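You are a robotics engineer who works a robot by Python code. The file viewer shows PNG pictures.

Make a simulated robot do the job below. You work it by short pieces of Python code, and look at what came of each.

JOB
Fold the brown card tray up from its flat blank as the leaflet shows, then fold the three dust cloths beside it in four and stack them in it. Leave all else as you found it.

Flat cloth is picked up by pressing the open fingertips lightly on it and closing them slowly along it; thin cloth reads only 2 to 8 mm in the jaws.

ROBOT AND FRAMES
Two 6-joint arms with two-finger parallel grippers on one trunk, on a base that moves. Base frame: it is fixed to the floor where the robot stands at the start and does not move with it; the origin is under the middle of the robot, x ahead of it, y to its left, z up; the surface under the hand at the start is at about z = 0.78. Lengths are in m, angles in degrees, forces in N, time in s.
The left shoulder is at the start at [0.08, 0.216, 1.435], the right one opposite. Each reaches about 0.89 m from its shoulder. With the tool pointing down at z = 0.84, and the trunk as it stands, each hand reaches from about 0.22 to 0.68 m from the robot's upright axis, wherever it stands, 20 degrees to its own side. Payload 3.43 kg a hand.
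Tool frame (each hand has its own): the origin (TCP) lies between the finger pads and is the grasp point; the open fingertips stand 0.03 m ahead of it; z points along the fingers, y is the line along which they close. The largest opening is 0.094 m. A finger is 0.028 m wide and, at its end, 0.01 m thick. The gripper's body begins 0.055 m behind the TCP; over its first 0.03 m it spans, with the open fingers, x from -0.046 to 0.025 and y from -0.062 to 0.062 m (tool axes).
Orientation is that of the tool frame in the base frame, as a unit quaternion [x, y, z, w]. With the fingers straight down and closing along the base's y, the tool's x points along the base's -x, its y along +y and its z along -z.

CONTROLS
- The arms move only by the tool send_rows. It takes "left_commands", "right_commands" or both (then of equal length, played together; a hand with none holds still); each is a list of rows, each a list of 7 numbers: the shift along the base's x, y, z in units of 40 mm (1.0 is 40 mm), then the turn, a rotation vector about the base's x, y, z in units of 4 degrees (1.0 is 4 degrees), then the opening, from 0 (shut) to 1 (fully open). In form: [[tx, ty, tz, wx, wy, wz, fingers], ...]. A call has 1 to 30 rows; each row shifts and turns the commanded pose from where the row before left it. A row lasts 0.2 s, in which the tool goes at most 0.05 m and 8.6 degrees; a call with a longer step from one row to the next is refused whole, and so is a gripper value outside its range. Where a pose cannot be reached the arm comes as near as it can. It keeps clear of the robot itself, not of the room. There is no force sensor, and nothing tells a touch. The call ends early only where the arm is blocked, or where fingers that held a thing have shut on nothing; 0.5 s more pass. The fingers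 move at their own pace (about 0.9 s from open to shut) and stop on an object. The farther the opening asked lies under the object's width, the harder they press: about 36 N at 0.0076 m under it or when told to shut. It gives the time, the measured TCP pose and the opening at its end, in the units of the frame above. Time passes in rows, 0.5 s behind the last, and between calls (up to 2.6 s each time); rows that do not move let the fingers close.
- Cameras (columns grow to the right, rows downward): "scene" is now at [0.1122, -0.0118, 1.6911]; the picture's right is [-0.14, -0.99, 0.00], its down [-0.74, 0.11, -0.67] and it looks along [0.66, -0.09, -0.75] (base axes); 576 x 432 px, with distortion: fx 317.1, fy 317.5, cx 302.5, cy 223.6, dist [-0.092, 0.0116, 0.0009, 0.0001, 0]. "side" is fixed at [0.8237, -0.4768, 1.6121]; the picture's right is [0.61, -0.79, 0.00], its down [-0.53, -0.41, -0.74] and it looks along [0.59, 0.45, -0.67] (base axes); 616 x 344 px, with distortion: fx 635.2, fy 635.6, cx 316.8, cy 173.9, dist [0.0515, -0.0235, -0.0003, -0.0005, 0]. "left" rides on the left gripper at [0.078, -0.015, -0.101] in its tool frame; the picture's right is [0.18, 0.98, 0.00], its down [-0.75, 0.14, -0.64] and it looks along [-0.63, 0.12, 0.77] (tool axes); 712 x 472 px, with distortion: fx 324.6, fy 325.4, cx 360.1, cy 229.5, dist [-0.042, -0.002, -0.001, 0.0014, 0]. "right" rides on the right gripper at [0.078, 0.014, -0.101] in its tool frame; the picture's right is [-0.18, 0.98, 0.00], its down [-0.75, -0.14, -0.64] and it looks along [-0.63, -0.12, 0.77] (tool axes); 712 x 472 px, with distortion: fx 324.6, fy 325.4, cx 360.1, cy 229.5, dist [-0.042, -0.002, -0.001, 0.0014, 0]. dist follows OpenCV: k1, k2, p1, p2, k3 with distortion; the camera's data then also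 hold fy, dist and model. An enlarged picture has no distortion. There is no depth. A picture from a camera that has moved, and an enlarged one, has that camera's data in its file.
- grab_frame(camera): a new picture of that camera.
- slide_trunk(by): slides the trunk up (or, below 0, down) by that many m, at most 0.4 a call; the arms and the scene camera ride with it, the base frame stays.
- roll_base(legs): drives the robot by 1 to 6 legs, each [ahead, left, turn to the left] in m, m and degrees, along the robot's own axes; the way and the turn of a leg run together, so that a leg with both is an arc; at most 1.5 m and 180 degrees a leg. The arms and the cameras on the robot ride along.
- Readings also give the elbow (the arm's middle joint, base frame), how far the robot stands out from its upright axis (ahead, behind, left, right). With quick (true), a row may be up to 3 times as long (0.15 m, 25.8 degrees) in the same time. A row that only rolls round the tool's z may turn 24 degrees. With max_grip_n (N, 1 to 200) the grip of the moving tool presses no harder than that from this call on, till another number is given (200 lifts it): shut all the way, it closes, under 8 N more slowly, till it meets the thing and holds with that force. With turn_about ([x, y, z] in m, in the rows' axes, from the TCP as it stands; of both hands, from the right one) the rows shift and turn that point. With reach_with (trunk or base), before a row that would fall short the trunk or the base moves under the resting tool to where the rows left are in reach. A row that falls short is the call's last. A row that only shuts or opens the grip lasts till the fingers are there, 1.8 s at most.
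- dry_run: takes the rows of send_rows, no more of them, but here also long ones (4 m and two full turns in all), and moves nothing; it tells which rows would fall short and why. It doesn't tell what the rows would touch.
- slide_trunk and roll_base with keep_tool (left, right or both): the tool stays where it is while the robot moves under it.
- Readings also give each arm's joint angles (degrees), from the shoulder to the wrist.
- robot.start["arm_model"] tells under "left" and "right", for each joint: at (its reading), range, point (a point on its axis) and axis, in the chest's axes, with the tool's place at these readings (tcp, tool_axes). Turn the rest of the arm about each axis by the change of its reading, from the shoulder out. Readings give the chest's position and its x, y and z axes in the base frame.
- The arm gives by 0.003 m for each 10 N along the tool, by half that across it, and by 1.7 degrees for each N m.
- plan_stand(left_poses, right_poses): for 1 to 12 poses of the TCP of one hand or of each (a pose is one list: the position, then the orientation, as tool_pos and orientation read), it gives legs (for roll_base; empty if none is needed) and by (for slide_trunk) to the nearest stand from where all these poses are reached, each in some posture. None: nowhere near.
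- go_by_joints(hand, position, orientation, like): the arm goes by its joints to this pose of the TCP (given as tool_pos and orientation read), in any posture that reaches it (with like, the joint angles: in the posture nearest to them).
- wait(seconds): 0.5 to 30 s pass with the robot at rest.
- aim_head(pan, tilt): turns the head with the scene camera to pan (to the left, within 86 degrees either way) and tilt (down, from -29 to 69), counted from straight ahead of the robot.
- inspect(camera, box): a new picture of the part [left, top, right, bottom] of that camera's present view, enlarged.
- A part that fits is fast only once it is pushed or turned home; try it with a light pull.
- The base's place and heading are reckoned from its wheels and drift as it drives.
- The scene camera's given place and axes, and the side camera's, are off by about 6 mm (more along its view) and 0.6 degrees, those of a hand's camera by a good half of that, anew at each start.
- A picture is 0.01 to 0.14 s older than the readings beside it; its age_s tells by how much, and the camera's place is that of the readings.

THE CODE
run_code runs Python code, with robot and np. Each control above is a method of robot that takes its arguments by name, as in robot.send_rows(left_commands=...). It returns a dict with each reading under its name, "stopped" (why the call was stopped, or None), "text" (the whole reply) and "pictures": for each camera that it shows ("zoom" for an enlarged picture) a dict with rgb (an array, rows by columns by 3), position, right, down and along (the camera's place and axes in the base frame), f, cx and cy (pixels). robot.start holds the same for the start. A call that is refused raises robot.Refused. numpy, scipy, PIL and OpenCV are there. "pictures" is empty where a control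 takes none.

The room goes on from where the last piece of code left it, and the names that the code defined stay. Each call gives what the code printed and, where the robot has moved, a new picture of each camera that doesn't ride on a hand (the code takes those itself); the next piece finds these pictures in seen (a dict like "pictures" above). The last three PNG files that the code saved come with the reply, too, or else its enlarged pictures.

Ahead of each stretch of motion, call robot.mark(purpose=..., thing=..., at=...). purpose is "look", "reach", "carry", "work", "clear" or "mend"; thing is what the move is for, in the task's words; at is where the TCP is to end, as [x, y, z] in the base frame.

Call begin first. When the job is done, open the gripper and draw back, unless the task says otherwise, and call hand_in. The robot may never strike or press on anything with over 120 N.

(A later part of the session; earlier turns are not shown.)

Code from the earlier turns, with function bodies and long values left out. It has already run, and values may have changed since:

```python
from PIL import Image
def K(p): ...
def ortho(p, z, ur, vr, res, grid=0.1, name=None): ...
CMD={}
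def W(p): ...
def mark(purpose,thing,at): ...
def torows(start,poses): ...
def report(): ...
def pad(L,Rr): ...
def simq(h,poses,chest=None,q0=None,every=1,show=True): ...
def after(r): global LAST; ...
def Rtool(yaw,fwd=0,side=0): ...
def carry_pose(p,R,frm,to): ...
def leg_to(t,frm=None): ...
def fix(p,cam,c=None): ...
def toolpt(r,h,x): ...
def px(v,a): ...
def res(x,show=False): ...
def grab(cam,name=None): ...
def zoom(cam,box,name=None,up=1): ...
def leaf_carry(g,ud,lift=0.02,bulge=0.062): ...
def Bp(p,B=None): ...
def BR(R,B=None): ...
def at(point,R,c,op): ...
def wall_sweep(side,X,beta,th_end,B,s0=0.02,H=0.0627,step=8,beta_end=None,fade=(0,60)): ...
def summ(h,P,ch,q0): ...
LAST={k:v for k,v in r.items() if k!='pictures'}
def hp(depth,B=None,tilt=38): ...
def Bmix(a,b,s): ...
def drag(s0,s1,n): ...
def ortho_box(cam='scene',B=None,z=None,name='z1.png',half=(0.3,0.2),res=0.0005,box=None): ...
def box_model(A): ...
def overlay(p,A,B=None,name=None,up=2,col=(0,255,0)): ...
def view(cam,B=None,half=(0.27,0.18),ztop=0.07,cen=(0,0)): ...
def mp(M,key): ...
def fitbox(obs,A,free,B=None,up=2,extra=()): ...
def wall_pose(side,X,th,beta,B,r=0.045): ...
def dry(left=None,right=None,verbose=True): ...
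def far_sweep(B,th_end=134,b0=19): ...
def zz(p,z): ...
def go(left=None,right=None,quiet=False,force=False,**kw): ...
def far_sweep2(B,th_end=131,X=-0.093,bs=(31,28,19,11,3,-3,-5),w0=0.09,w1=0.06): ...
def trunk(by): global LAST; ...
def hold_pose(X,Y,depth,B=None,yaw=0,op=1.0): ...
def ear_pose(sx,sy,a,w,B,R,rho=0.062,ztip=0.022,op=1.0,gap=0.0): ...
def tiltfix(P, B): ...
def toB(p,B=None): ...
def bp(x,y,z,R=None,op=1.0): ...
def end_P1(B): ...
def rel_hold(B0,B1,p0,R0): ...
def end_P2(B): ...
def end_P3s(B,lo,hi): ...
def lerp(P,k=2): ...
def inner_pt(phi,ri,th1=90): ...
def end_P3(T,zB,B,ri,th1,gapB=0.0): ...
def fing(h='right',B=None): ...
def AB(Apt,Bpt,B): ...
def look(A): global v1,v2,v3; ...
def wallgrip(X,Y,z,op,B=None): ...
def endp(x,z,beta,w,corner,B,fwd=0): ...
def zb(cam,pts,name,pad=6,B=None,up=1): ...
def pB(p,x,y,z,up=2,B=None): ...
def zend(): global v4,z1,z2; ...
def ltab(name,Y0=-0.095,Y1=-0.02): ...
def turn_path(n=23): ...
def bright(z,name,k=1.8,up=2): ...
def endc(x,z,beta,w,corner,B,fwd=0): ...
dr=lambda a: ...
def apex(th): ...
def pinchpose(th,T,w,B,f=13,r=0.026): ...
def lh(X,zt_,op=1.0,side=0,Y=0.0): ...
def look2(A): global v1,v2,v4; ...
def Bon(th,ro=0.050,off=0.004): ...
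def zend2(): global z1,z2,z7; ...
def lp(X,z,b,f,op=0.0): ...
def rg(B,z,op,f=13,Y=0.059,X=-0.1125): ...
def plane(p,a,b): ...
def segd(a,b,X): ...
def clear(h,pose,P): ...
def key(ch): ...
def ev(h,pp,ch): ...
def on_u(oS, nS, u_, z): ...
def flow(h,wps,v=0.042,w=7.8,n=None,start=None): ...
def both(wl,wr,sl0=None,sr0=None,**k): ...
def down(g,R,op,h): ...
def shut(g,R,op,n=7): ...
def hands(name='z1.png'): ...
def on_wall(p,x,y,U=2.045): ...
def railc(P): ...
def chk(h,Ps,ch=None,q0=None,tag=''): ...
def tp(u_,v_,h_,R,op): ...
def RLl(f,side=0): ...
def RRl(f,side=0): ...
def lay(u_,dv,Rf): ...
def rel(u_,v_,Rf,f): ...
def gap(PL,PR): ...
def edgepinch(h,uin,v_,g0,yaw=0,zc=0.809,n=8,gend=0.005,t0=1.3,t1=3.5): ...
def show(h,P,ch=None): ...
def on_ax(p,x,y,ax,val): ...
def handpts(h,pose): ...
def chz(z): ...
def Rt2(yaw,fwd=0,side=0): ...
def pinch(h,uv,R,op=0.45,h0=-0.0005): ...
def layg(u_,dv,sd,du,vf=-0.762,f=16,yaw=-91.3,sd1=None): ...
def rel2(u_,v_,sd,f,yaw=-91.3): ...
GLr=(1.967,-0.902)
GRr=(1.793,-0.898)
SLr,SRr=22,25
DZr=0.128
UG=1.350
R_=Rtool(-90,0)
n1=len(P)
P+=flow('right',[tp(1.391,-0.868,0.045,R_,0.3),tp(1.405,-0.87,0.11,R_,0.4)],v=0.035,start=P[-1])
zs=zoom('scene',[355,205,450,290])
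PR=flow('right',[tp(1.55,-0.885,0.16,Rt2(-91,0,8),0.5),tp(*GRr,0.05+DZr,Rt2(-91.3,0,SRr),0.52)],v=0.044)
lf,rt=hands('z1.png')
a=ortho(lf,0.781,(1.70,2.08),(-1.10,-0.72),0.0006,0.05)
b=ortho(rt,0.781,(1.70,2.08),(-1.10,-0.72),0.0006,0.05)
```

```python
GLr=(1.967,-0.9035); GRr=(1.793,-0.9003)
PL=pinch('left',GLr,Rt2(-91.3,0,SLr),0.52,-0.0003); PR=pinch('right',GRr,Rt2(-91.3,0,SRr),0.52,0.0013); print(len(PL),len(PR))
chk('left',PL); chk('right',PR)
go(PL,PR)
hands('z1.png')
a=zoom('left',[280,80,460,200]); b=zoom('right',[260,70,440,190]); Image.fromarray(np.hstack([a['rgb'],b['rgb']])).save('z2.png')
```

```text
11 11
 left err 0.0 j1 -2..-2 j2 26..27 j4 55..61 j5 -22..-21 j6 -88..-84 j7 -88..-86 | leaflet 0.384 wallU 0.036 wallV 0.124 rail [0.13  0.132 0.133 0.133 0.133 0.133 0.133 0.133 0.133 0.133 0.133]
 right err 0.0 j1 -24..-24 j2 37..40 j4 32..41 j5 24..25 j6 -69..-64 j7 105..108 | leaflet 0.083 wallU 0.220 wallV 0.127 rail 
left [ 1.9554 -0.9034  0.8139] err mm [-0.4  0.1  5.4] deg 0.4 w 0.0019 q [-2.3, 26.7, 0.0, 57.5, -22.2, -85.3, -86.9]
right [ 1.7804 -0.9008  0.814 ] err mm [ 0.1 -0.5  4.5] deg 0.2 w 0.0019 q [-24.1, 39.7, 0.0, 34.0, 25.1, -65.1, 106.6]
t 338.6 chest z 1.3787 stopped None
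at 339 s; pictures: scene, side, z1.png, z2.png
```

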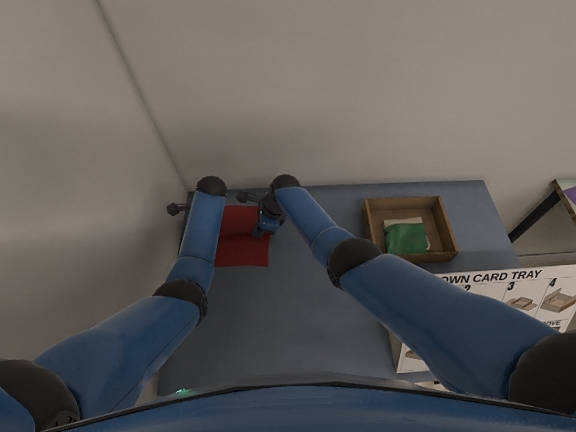

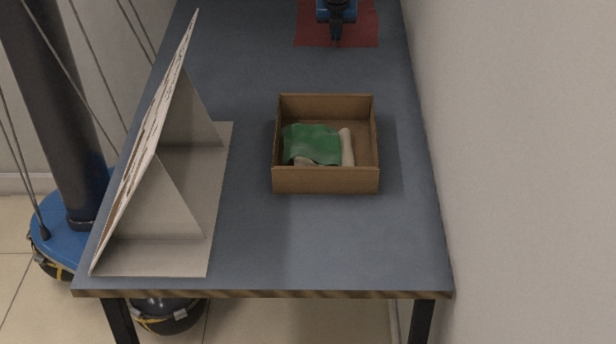

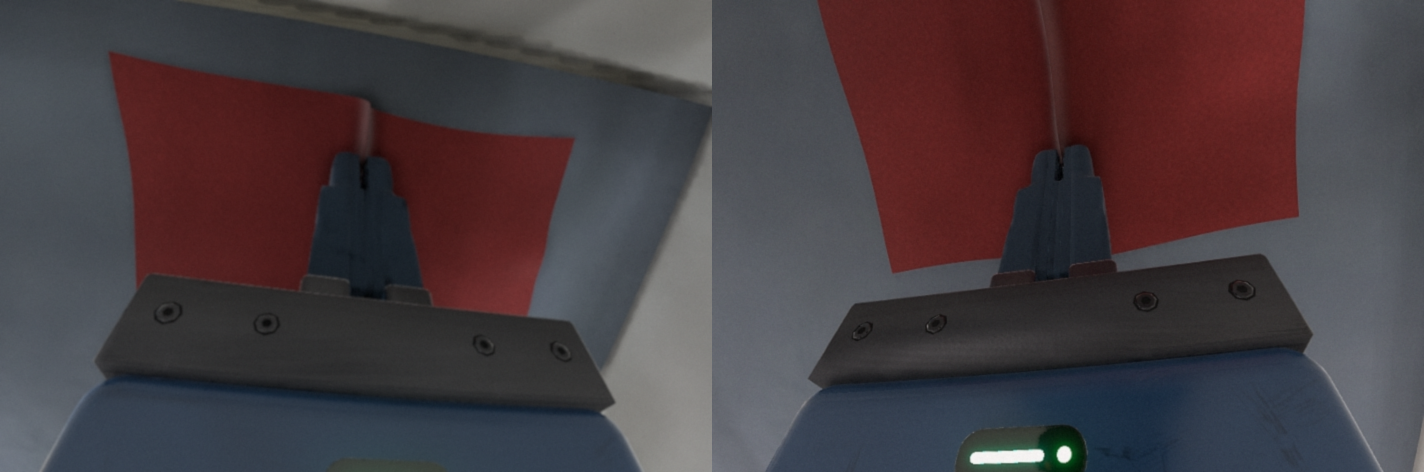

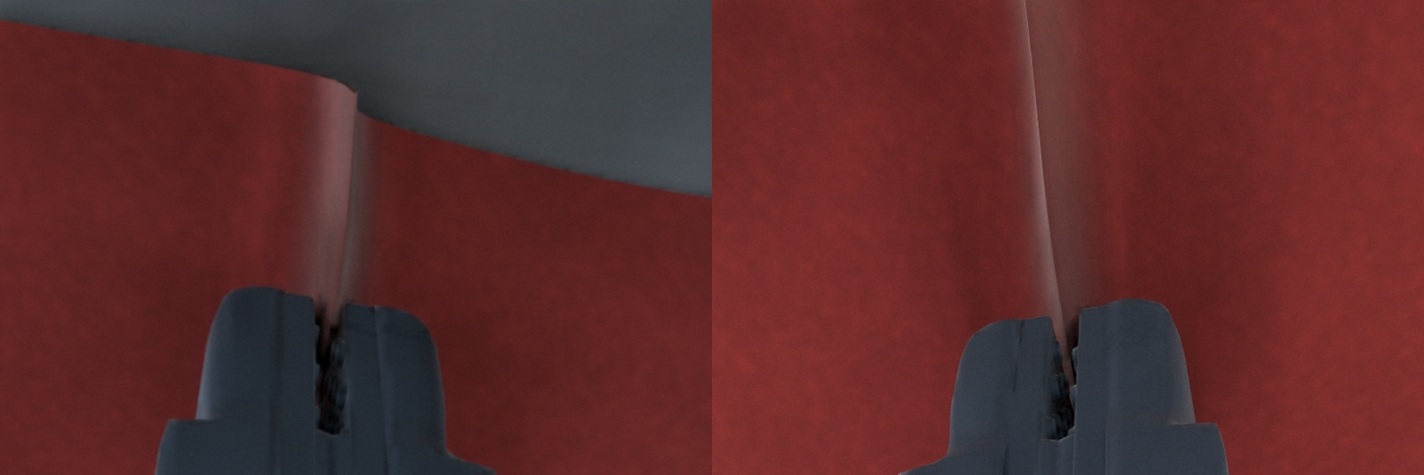

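```python
UP=0.128
st={h:(CMD[h][0]+[0,0,UP],CMD[h][1],0.) for h in CMD}
def layr(u_,dv,sd,du,vf,f,dh=0):
    Y=-91.3
    return [tp(u_+0.6*du,vf-0.13+dv,0.122+dh,Rt2(Y,1,sd),0),tp(u_+du,vf-0.11+dv,0.117+dh,Rt2(Y,4,sd),0),tp(u_+du,vf-0.083+dv,0.098+dh,Rt2(Y,7,sd),0),tp(u_+du,vf-0.038+dv,0.054+dh,Rt2(Y,f-4,sd),0),tp(u_+du,vf+dv,0.016+dh,Rt2(Y,f,sd),0)]
for du,vf,f in ((-0.11,-0.765,16),(-0.13,-0.765,16),(-0.13,-0.775,18)):
    PL,PR=both(layr(1.967,0,SLr,du,vf,f,-0.001),layr(1.793,0.003,SRr,du,vf,f),st['left'],st['right'],v=0.024,w=6)
    print(du,vf,f,len(PL),gap(PL,PR)); o=chk('left',PL,chz(1.507)); print('  rail end',railc(o[-1][3])); chk('right',PR,chz(1.507))
    o=chk('left',[tp(1.967+du,vf+0.005,0.03,Rt2(-91.3,f,SLr),0.3),tp(1.967+du,vf+0.004,0.06,Rt2(-91.3,f-6,SLr),0.3)],chz(1.507))
    o=chk('right',[tp(1.793+du,vf+0.008,0.03,Rt2(-91.3,f,SRr),0.3),tp(1.793+du,vf+0.007,0.06,Rt2(-91.3,f-6,SRr),0.3)],chz(1.507))
    show('right',[tp(1.757+du+0.03,vf-0.04,h_,Rtool(0,0,2),0.5) for h_ in (0.055,0.02,-0.003)],chz(1.507))
```

```text
-0.11 -0.765 16 12 0.027460805293104146
 left err 0.0 j1 -22..-4 j2 2..27 j4 55..69 j5 -28..-21 j6 -86..-67 j7 -83..-55 | leaflet 0.284 wallU 0.059 wallV 0.126 rail [0.203 0.203 0.201 0.196 0.185 0.159 0.137 0.118 0.1   0.084 0.069 0.057]
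  rail end 0.056866709340201445
 right err 0.0 j1 -22..-14 j2 1..37 j4 37..69 j5 23..25 j6 -74..-48 j7 95..104 | leaflet 0.054 wallU 0.242 wallV 0.129 rail 
 left err 0.0 j1 -22..-21 j2 0..1 j4 73..78 j5 -28..-24 j6 -80..-70 j7 -63..-56 | leaflet 0.281 wallU 0.087 wallV 0.280 rail [0.045 0.054]
 right err 0.0 j1 -20..-19 j2 0..0 j4 73..78 j5 22..23 j6 -63..-51 j7 97..101 | leaflet 0.061 wallU 0.330 wallV 0.283 rail 
 right err 0.0 j1 -26..-26 j2 19..27 j4 31..57 j5 1..2 j6 -76..-58 j7 25..25 | leaflet 0.094 wallU 0.309 wallV 0.238 rail 
   j4 [57, 44, 31] j6 [-76, -67, -58] cl [0.094, 0.095, 0.102]
-0.13 -0.765 16 13 0.027460805293104355
 left err 0.0 j1 -25..-4 j2 3..27 j4 54..67 j5 -28..-21 j6 -86..-68 j7 -84..-52 | leaflet 0.264 wallU 0.058 wallV 0.125 rail [0.204 0.204 0.204 0.203 0.2   0.19  0.165 0.144 0.125 0.108 0.092 0.078
 0.066]
  rail end 0.0659094916861945
 right err 0.0 j1 -22..-11 j2 0..37 j4 37..71 j5 24..25 j6 -75..-50 j7 92..104 | leaflet 0.043 wallU 0.242 wallV 0.128 rail 
 left err 0.0 j1 -26..-24 j2 1..2 j4 71..76 j5 -28..-24 j6 -81..-71 j7 -60..-53 | leaflet 0.262 wallU 0.087 wallV 0.280 rail [0.054 0.062]
 right err 0.0 j1 -17..-16 j2 -1..0 j4 74..79 j5 23..24 j6 -64..-52 j7 93..98 | leaflet 0.048 wallU 0.350 wallV 0.283 rail 
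 right err 0.0 j1 -23..-23 j2 18..25 j4 36..59 j5 1..2 j6 -76..-61 j7 22..23 | leaflet 0.082 wallU 0.329 wallV 0.238 rail 
   j4 [59, 47, 36] j6 [-76, -68, -61] cl [0.082, 0.082, 0.086]
-0.13 -0.775 18 13 0.027423652377596877
 left err 0.0 j1 -25..-4 j2 4..29 j4 50..66 j5 -30..-21 j6 -85..-66 j7 -83..-50 | leaflet 0.265 wallU 0.059 wallV 0.124 rail [0.206 0.209 0.214 0.216 0.213 0.201 0.176 0.153 0.132 0.113 0.096 0.082
 0.07 ]
  rail end 0.06978483942262059
 right err 0.0 j1 -21..-11 j2 0..37 j4 36..70 j5 24..25 j6 -75..-48 j7 90..104 | leaflet 0.043 wallU 0.242 wallV 0.127 rail 
 left err 0.0 j1 -25..-24 j2 2..3 j4 70..76 j5 -29..-25 j6 -79..-69 j7 -59..-52 | leaflet 0.262 wallU 0.087 wallV 0.273 rail [0.057 0.065]
 right err 0.0 j1 -17..-16 j2 0..0 j4 73..78 j5 23..24 j6 -62..-50 j7 92..97 | leaflet 0.047 wallU 0.350 wallV 0.276 rail 
 right err 0.0 j1 -23..-23 j2 19..28 j4 31..56 j5 1..2 j6 -76..-58 j7 22..22 | leaflet 0.084 wallU 0.329 wallV 0.228 rail 
   j4 [56, 44, 31] j6 [-76, -67, -58] cl [0.084, 0.085, 0.092]
at 339 s; pictures: none, as the robot has not moved
```

```python
DU,VF,FF=-0.12,-0.77,17
mark('work','red dust cloth',tp(1.793+DU,VF,0.016,Rt2(-91.3,FF,SRr),0)[0])
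trunk(UP)
PL,PR=both(layr(1.967,0,SLr,DU,VF,FF,-0.001),layr(1.793,0.003,SRr,DU,VF,FF),v=0.024,w=6)
go(PL,PR)
hands('z1.png'); zoom('side',[220,0,380,90],'z2.png',2); zoom('scene',[190,210,350,330],'z3.png',1.5);
```

```text
left [ 1.9558 -0.9031  0.9387] err mm [0.1 0.4 2.2] deg 0.2 w 0.0019 q [-2.3, 26.7, 0.0, 57.1, -22.3, -85.1, -86.8]
right [ 1.7807 -0.9001  0.9384] err mm [0.4 0.2 0.9] deg 0.2 w 0.0019 q [-24.2, 39.6, 0.0, 33.7, 25.1, -64.7, 106.5]
t 340.8 chest z 1.5068 stopped None
left [ 1.8359 -0.7614  0.8248] err mm [0.1 0.5 2.2] deg 0.4 w 0.0019 q [-24.3, 2.4, 0.0, 68.3, -29.5, -67.4, -53.1]
right [ 1.6602 -0.7586  0.8237] err mm [-0.1  0.5  0.7] deg 0.3 w 0.0019 q [-18.8, 0.6, 0.0, 69.3, 25.1, -48.4, 93.1]
t 344.0 chest z 1.5068 stopped None
at 344 s; pictures: scene, side, z1.png, z2.png, z3.png
```

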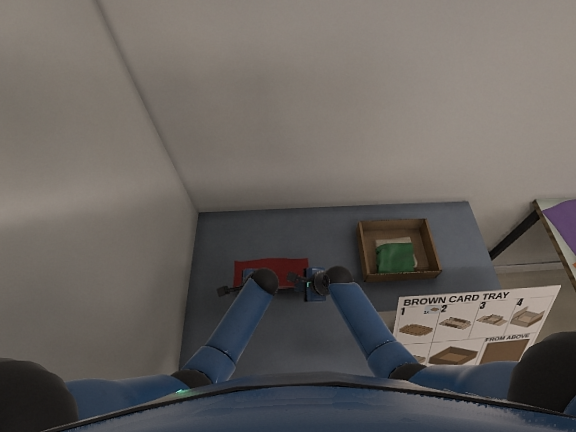

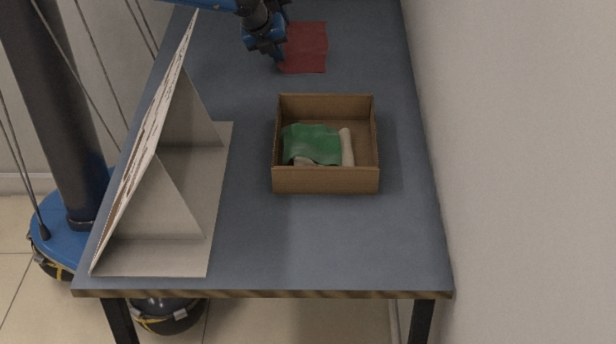

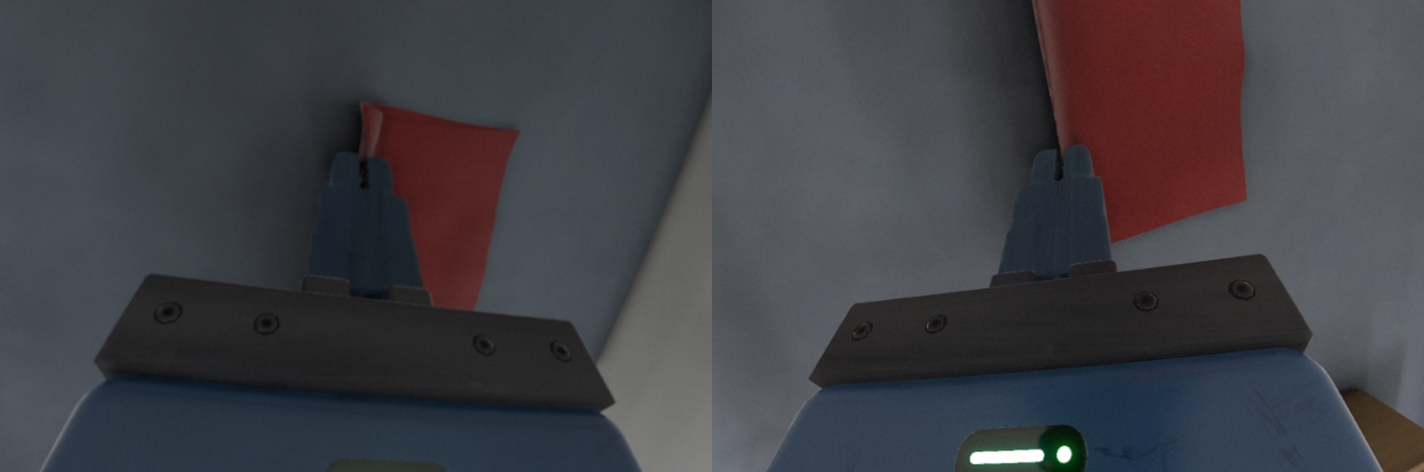

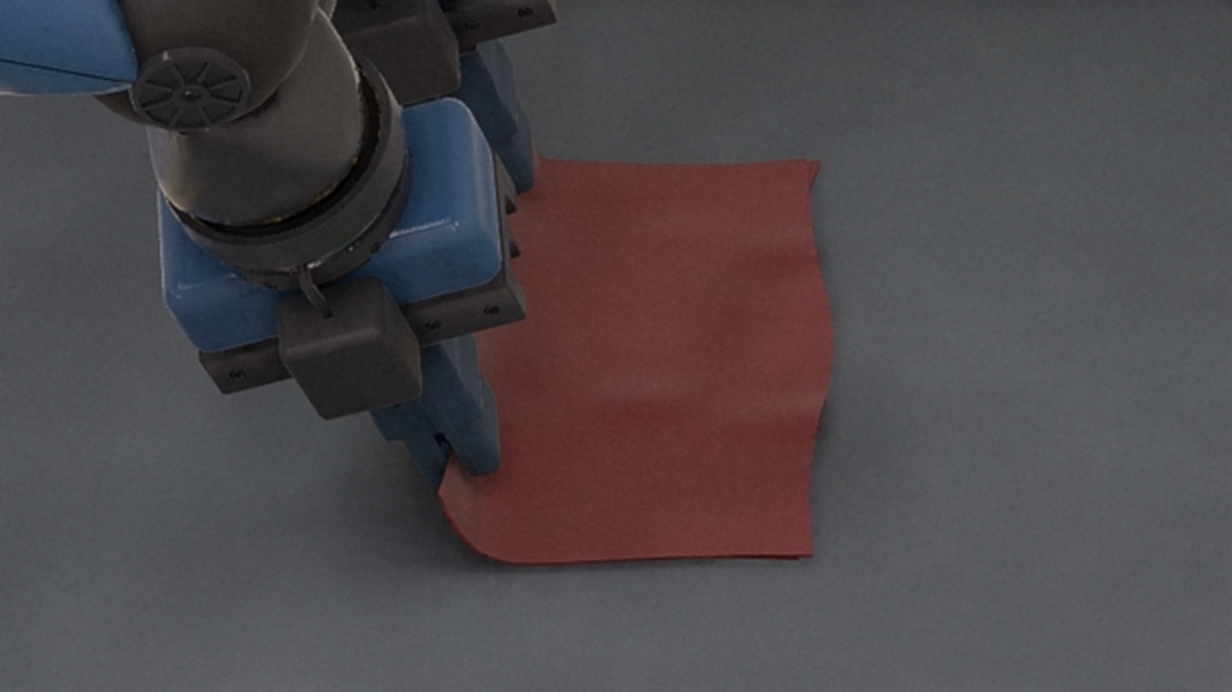

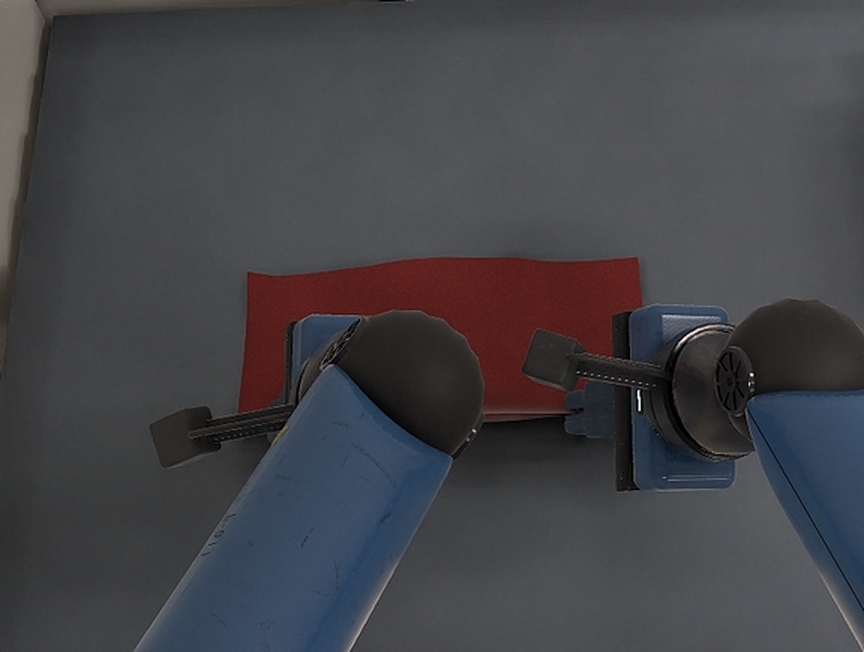

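```python
def rel3(u_,v_,sd,f,h0,yaw=-91.3):
    R=Rt2(yaw,f,sd); return [tp(u_,v_,h0,R,0.12),tp(u_,v_,h0+0.0015,R,0.24),tp(u_,v_+0.001,h0+0.004,R,0.28),tp(u_-0.004,v_+0.005,h0+0.015,R,0.3)]
AL=rel3(1.967+DU,VF,SLr,FF,0.0155); AR=rel3(1.793+DU,VF+0.003,SRr,FF,0.0165)
PL,PR=both([tp(1.84,VF+0.006,0.065,Rt2(-91.3,11,18),0.35),tp(1.865,-0.785,0.15,Rt2(-91,7,10),0.7),tp(1.88,-0.80,0.25,Rt2(-90,8,5),1.0)],
           [tp(1.662,VF+0.006,0.065,Rt2(-88,12,21),0.35),tp(1.66,-0.79,0.075,Rt2(-50,5,10),0.45),tp(1.665,-0.812,0.055,Rtool(0,0,0),0.51)],AL[-1],AR[-1])
PL=AL+PL; PR=AR+PR
print(len(PL),gap(PL,PR)); chk('left',PL); show('right',PR)
if gap(PL,PR)>0.015:
    mark('clear','red dust cloth',PR[5][0])
    go(PL[:6],PR[:6],quiet=True)
    mark('reach','red dust cloth',[1.675,-0.812,0.809])
    go(PL[6:],PR[6:])
    rt=grab('right','z1.png'); zoom('side',[220,0,380,90],'z2.png',2); zs=zoom('scene',[190,210,350,330])
    a=ortho(rt,0.783,(1.58,1.94),(-0.92,-0.70),0.0004,0.05); b=ortho(zs,0.783,(1.58,1.94),(-0.92,-0.70),0.0004,0.05); Image.fromarray(np.vstack([a,b])).save('z3.png')
```

```text
17 0.025705113148783734
 left err 0.0 j1 -25..-6 j2 0..6 j4 67..111 j5 -29..-6 j6 -109..-67 j7 -86..-52 | leaflet 0.268 wallU 0.077 wallV 0.228 rail [0.062 0.059 0.049 0.047 0.048 0.054 0.06  0.067 0.079]
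 right err 0.0 j1 -25..-18 j2 -1..20 j4 56..82 j5 0..24 j6 -78..-48 j7 25..99 | leaflet 0.052 wallU 0.311 wallV 0.231 rail 
   j4 [69, 69, 70, 74, 82, 81, 80, 79, 77, 75, 73, 71, 68, 66, 63, 59, 56] j6 [-48, -48, -49, -51, -64, -67, -70, -72, -74, -75, -77, -77, -78, -78, -78, -77, -76] cl [0.052, 0.052, 0.052, 0.052, 0.059, 0.063, 0.067, 0.072, 0.074, 0.074, 0.074, 0.074, 0.076, 0.079, 0.083, 0.088, 0.093]
left [ 1.8779 -0.7949  1.0629] err mm [0.5 1.  2.3] deg 0.6 w 0.094 q [-6.0, 5.7, 0.0, 112.0, -6.3, -109.8, -86.4]
right [ 1.6646 -0.8119  0.8668] err mm [-0.4  0.1  0.8] deg 0.3 w 0.047 q [-25.2, 20.3, 0.0, 56.7, 0.2, -77.1, 25.0]
t 349.4 chest z 1.5068 stopped None
at 349 s; pictures: scene, side, z1.png, z2.png, z3.png
```

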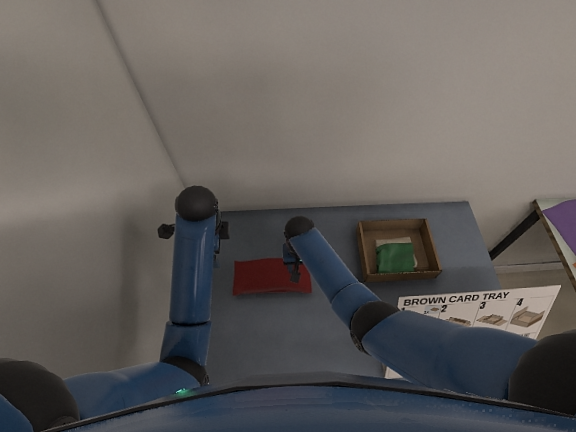

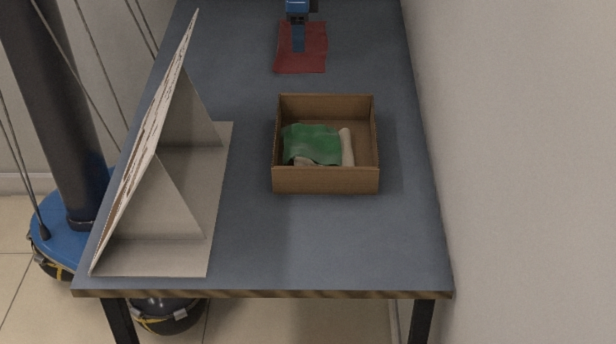

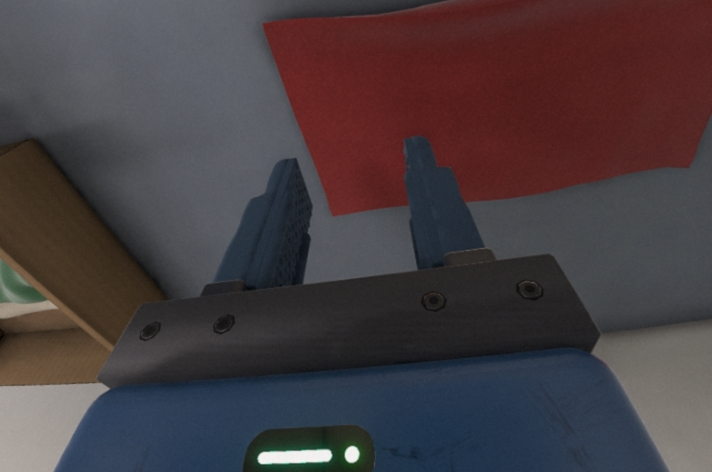

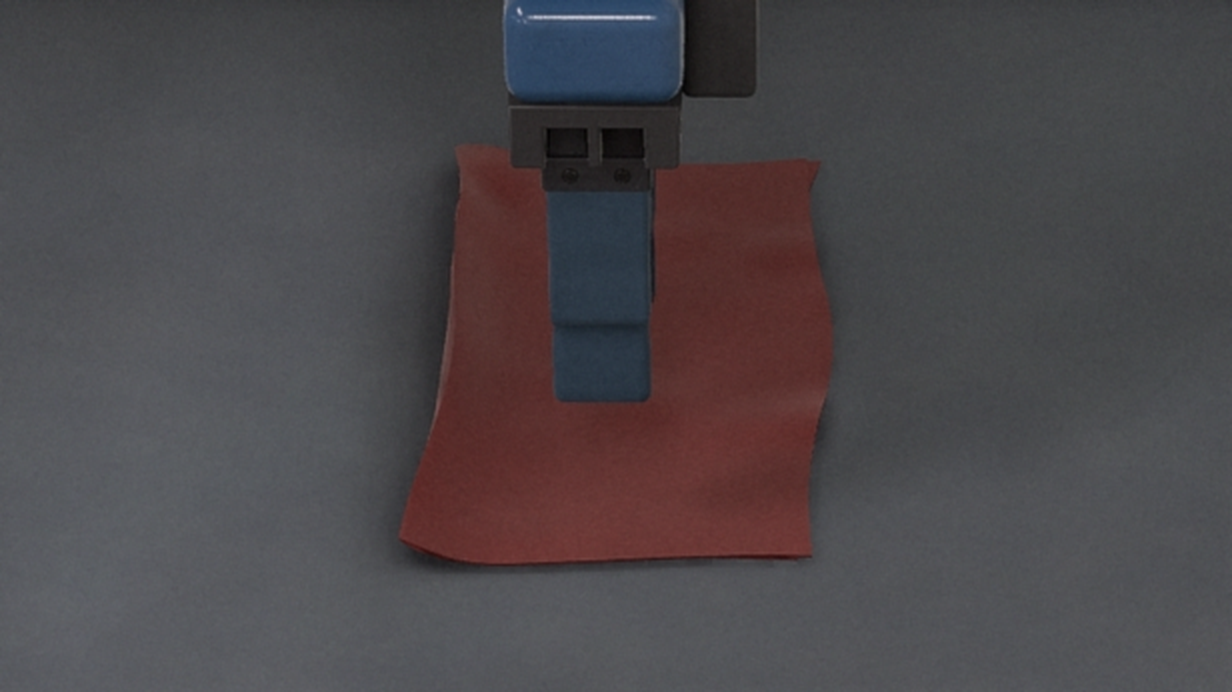

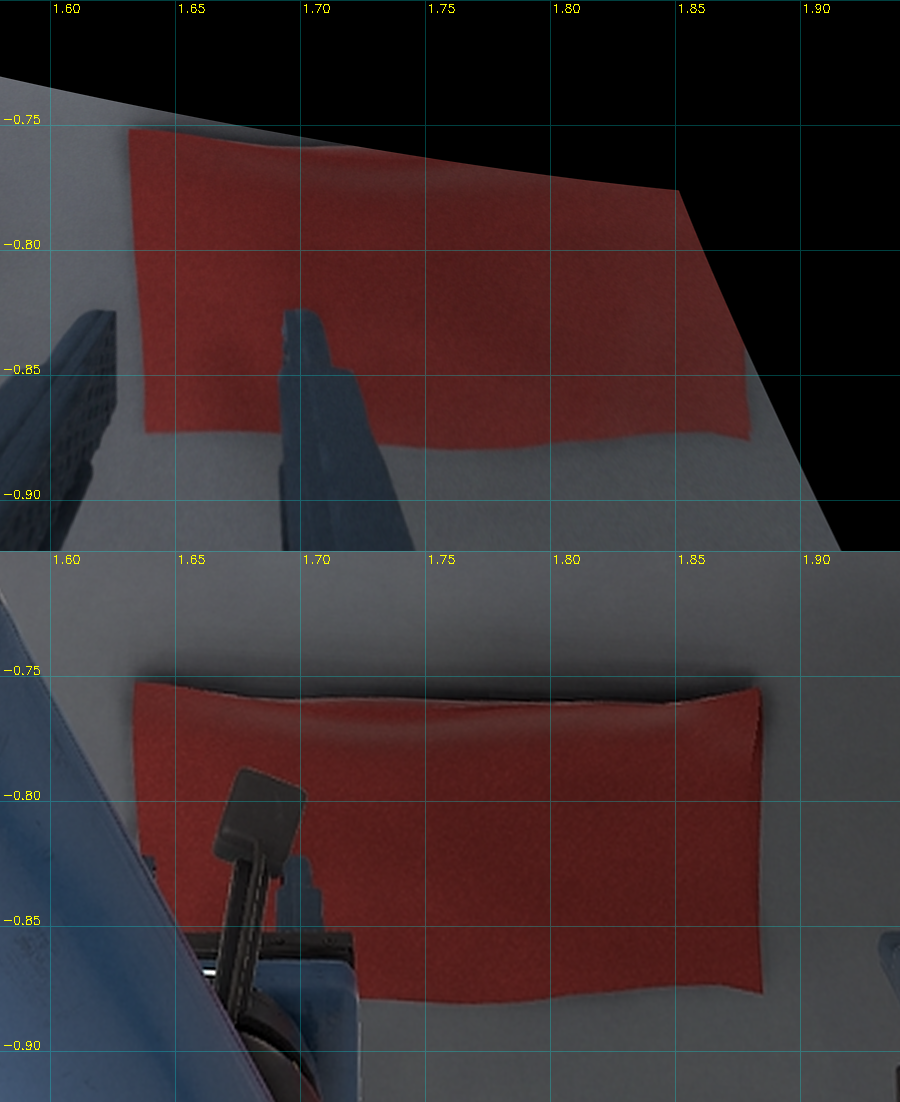

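```python
P=edgepinch('right',1.678,-0.814,0.048,zc=0.8085)
show('right',P)
go(right=P)
rt=grab('right','z1.png'); zoom('side',[220,0,380,90],'z2.png',2); zoom('right',[230,0,500,200],'z3.png',1.5);
```

```text
right err 0.0 j1 -24..-23 j2 21..28 j4 30..50 j5 0..3 j6 -72..-57 j7 22..24 | leaflet 0.084 wallU 0.313 wallV 0.229 rail 
   j4 [50, 44, 37, 33, 33, 33, 32, 32, 31, 31, 30, 30, 30, 30] j6 [-72, -67, -62, -60, -60, -59, -59, -59, -58, -58, -58, -57, -57, -57] cl [0.088, 0.084, 0.087, 0.089, 0.089, 0.092, 0.093, 0.095, 0.096, 0.098, 0.099, 0.1, 0.1, 0.1]
left [ 1.8775 -0.7941  1.0632] err mm [0.1 1.8 2.6] deg 0.6 w 0.094 q [-6.1, 5.8, 0.0, 112.0, -6.3, -109.7, -86.4]
right [ 1.6729 -0.8143  0.8111] err mm [-0.8 -0.3  2.7] deg 0.3 w 0.0033 q [-24.8, 28.3, 0.0, 31.9, 3.5, -58.7, 22.8]
t 353.1 chest z 1.5069 stopped None
at 353 s; pictures: scene, side, z1.png, z2.png, z3.png
```

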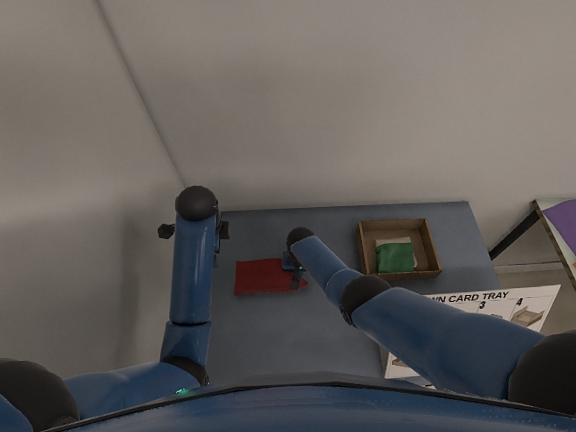

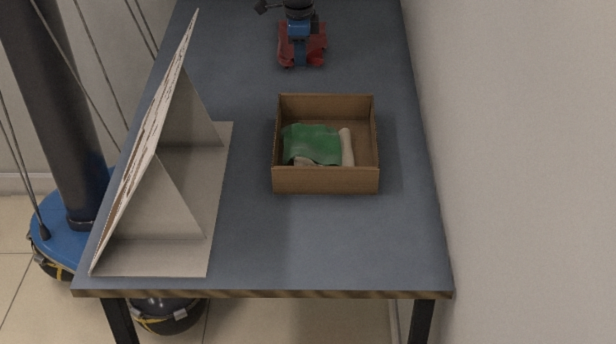

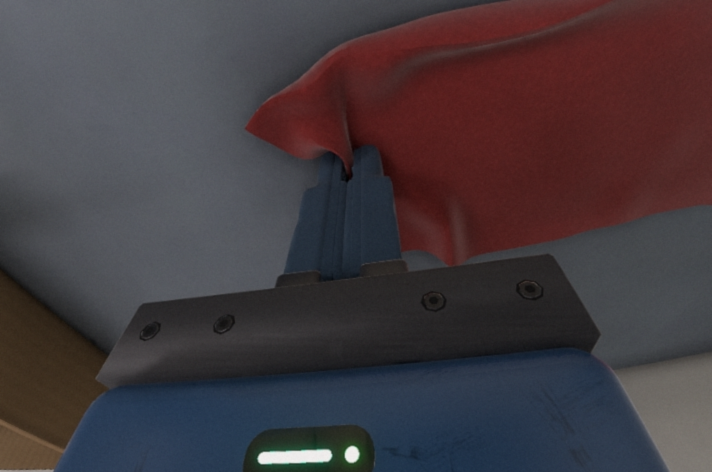

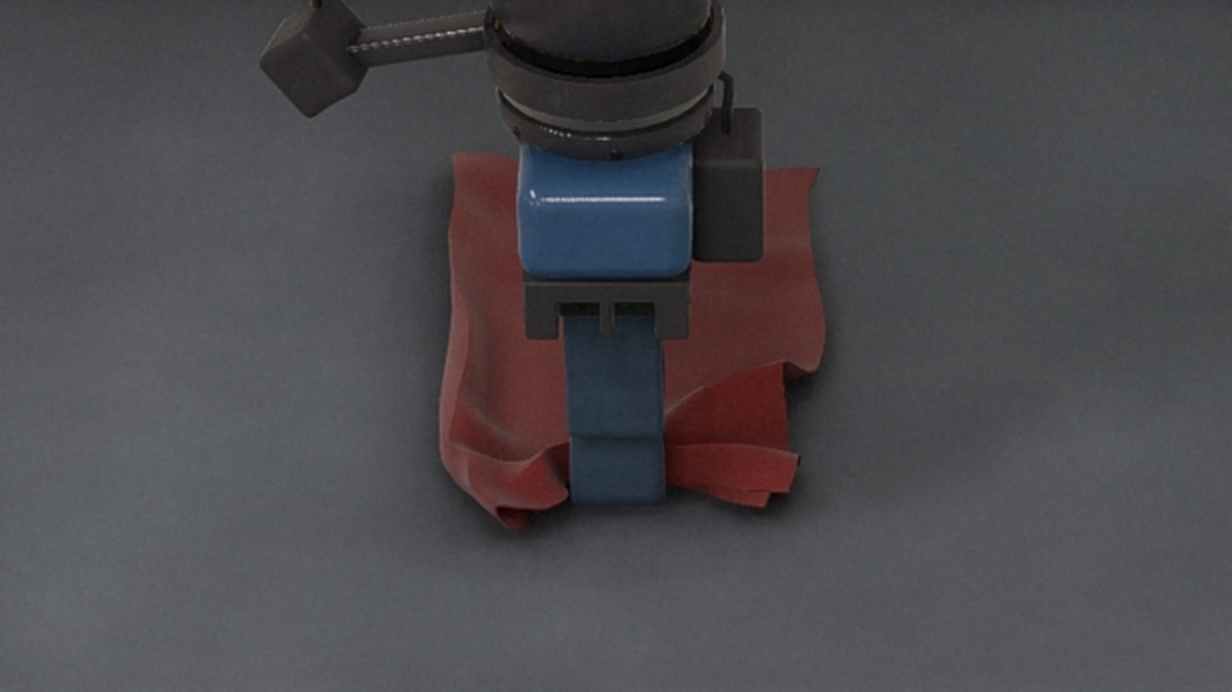

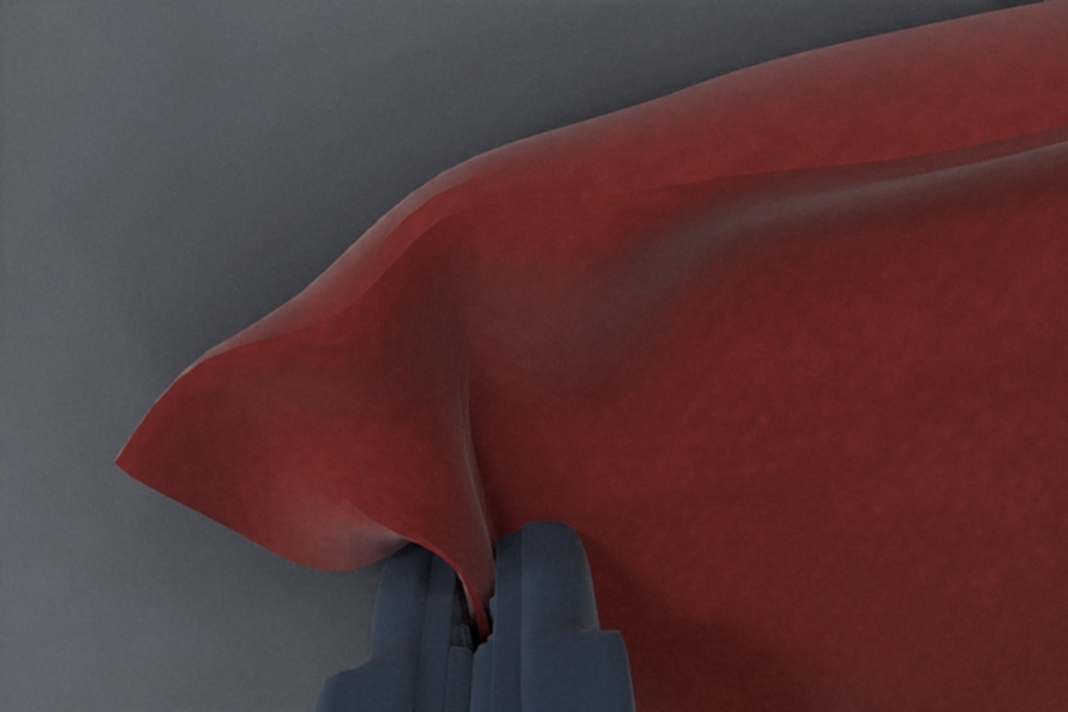

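```python
UR=1.347
P=flow('right',[tp(1.678,-0.815,0.05,Rtool(0,0,2),0),tp(1.665,-0.818,0.15,Rtool(-8,1),0),tp(1.61,-0.822,0.245,Rtool(-25,6),0),tp(1.50,-0.824,0.29,Rtool(-52,9),0),tp(1.405,-0.818,0.29,Rtool(-78,10),0),tp(1.355,-0.805,0.278,Rtool(-90,9),0),tp(UR,-0.781,0.258,Rtool(-90,8),0)],v=0.034,w=7)
print(len(P)); show('right',P); print(gap([CMD['left']],P))
mark('carry','red dust cloth',P[-1][0])
go(right=P)
rt=grab('right','z1.png'); zd=zoom('side',[220,0,420,200],'z2.png',2); zs=zoom('scene',[340,180,480,300],'z3.png',1.5)
```

```text
19
 right err 0.0 j1 -25..18 j2 6..24 j4 45..112 j5 -1..2 j6 -114..-68 j7 24..74 | leaflet 0.085 wallU 0.308 wallV 0.215 rail 
   j4 [45, 56, 65, 72, 79, 86, 93, 99, 103, 106, 109, 111, 112, 112, 112, 112, 112, 111, 112] j6 [-68, -76, -83, -90, -95, -100, -104, -107, -110, -112, -113, -114, -114, -114, -113, -113, -113, -112, -111] cl [0.096, 0.097, 0.099, 0.103, 0.106, 0.107, 0.106, 0.105, 0.102, 0.099, 0.096, 0.092, 0.089, 0.087, 0.087, 0.087, 0.087, 0.085, 0.085]
0.10753183133003921
left [ 1.878  -0.7946  1.063 ] err mm [0.7 1.2 2.4] deg 0.6 w 0.094 q [-6.1, 5.8, 0.0, 112.0, -6.3, -109.7, -86.4]
right [ 1.3469 -0.7763  1.07  ] err mm [-0.1  0.5  1.3] deg 0.3 w 0.0033 q [19.0, 6.5, 0.0, 112.6, 3.1, -111.4, 72.0]
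t 357.5 chest z 1.5068 stopped None
at 358 s; pictures: scene, side, z1.png, z2.png, z3.png
```

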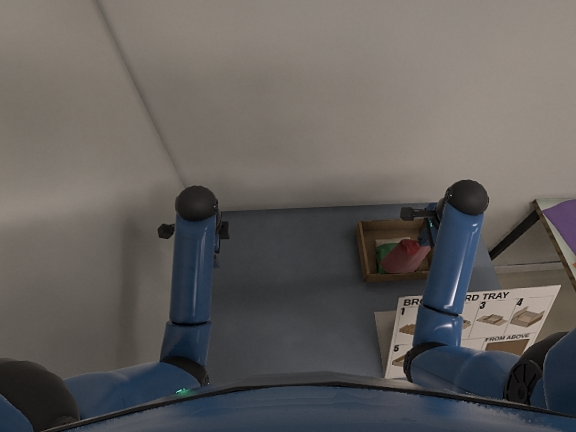

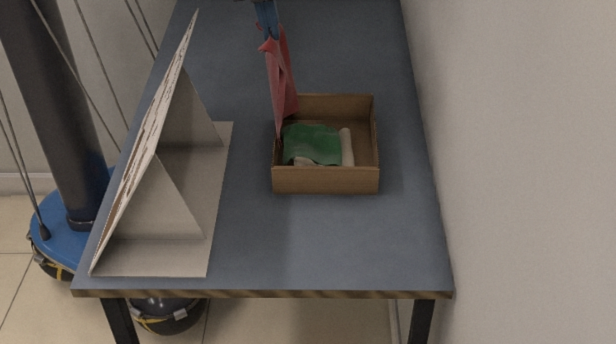

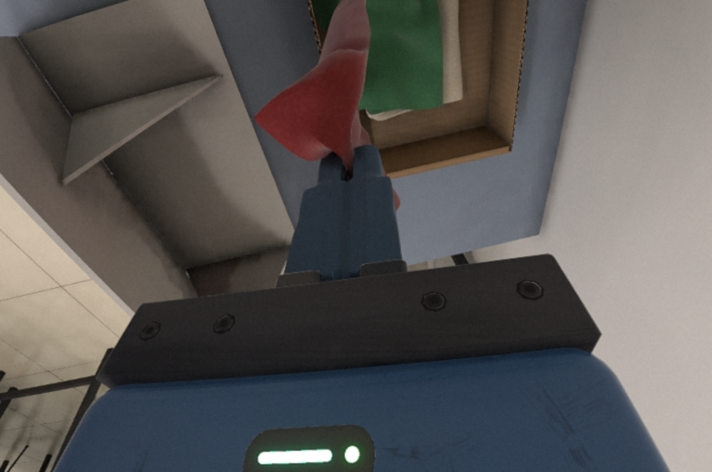

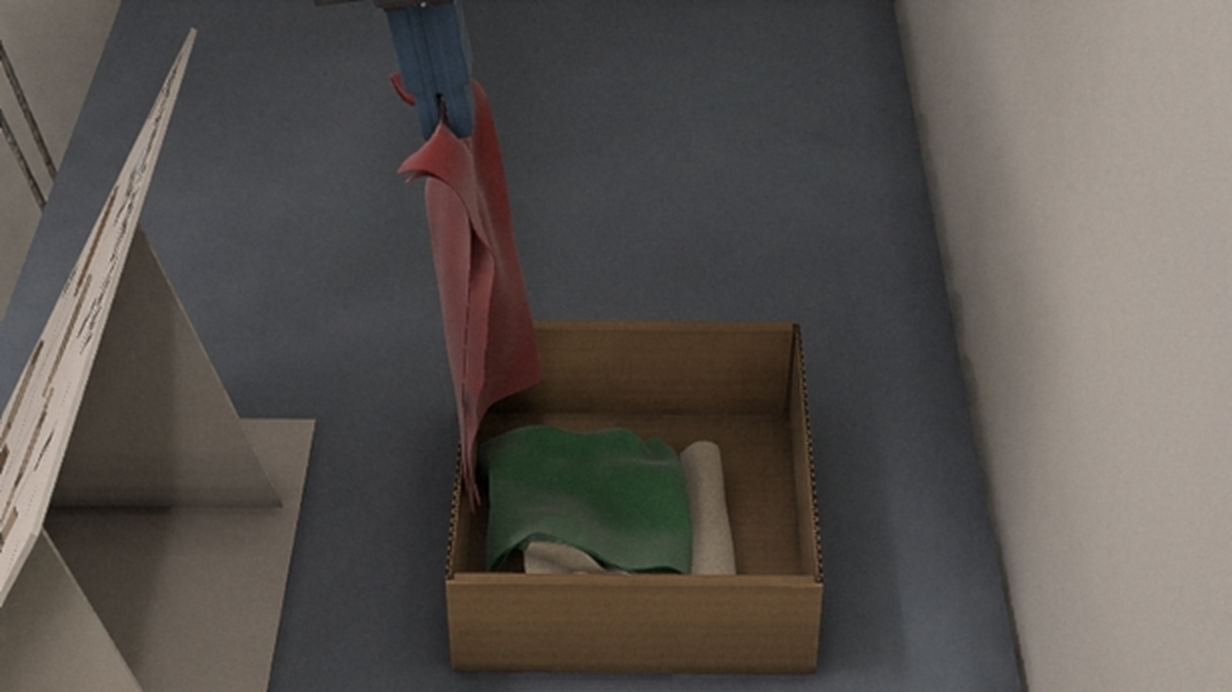

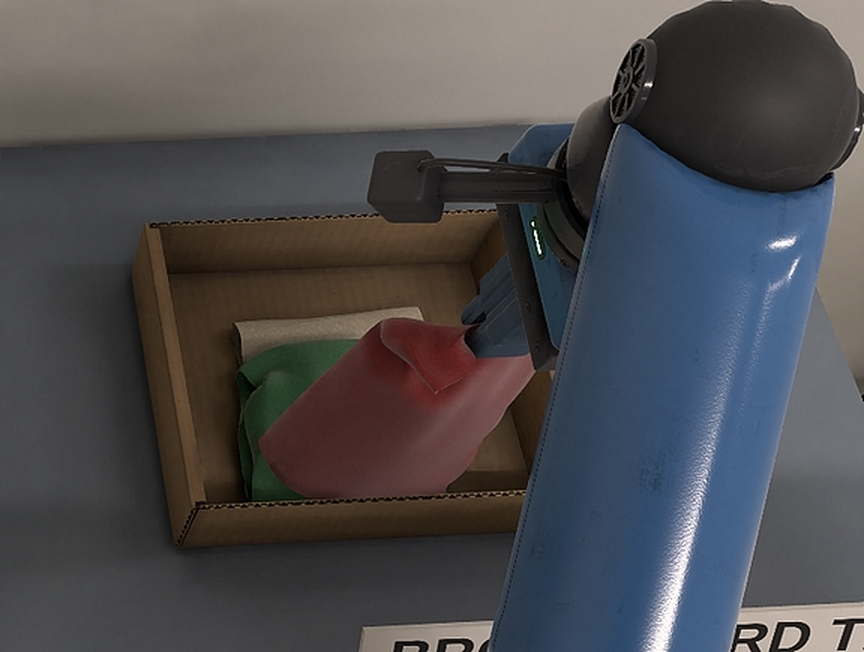

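```python
P=flow('right',[tp(UR,-0.780,0.238,Rtool(-85,6),0),tp(UR,-0.797,0.222,Rtool(-83,4),0),tp(UR,-0.84,0.206,Rtool(-85,2),0),tp(UR,-0.885,0.181,Rtool(-88,1),0),tp(UR,-0.93,0.152,Rtool(-90,6),0),tp(UR,-0.963,0.128,Rtool(-90,12),0)],v=0.021,w=5)
print(len(P)); show('right',P)
mark('work','red dust cloth',[UR,-0.845,0.855])
go(right=P)
rt=grab('right','z1.png'); zd=zoom('side',[260,70,390,185],'z2.png',2); zs=zoom('scene',[355,205,450,290])
a=ortho(rt,0.812,(1.20,1.48),(-1.0,-0.75),0.0004,0.05); b=ortho(zs,0.812,(1.20,1.48),(-1.0,-0.75),0.0004,0.05); Image.fromarray(np.hstack([a,b])).save('z3.png')
```

```text
12
 right err 0.0 j1 13..18 j2 6..32 j4 49..109 j5 0..2 j6 -109..-70 j7 66..76 | leaflet 0.061 wallU 0.517 wallV 0.084 rail 
   j4 [109, 104, 99, 93, 88, 82, 76, 70, 65, 60, 55, 49] j6 [-109, -108, -106, -105, -103, -100, -98, -93, -88, -83, -77, -70] cl [0.079, 0.071, 0.064, 0.061, 0.061, 0.063, 0.068, 0.072, 0.075, 0.079, 0.081, 0.083]
left [ 1.8776 -0.7947  1.063 ] err mm [0.2 1.1 2.4] deg 0.6 w 0.094 q [-6.1, 5.8, 0.0, 112.0, -6.3, -109.7, -86.4]
right [ 1.3465 -0.956   0.9388] err mm [-0.5  0.8  0.5] deg 0.2 w 0.0033 q [13.1, 31.7, 0.0, 50.7, 2.9, -70.6, 76.1]
t 361.4 chest z 1.5068 stopped None
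at 361 s; pictures: scene, side, z1.png, z2.png, z3.png
```

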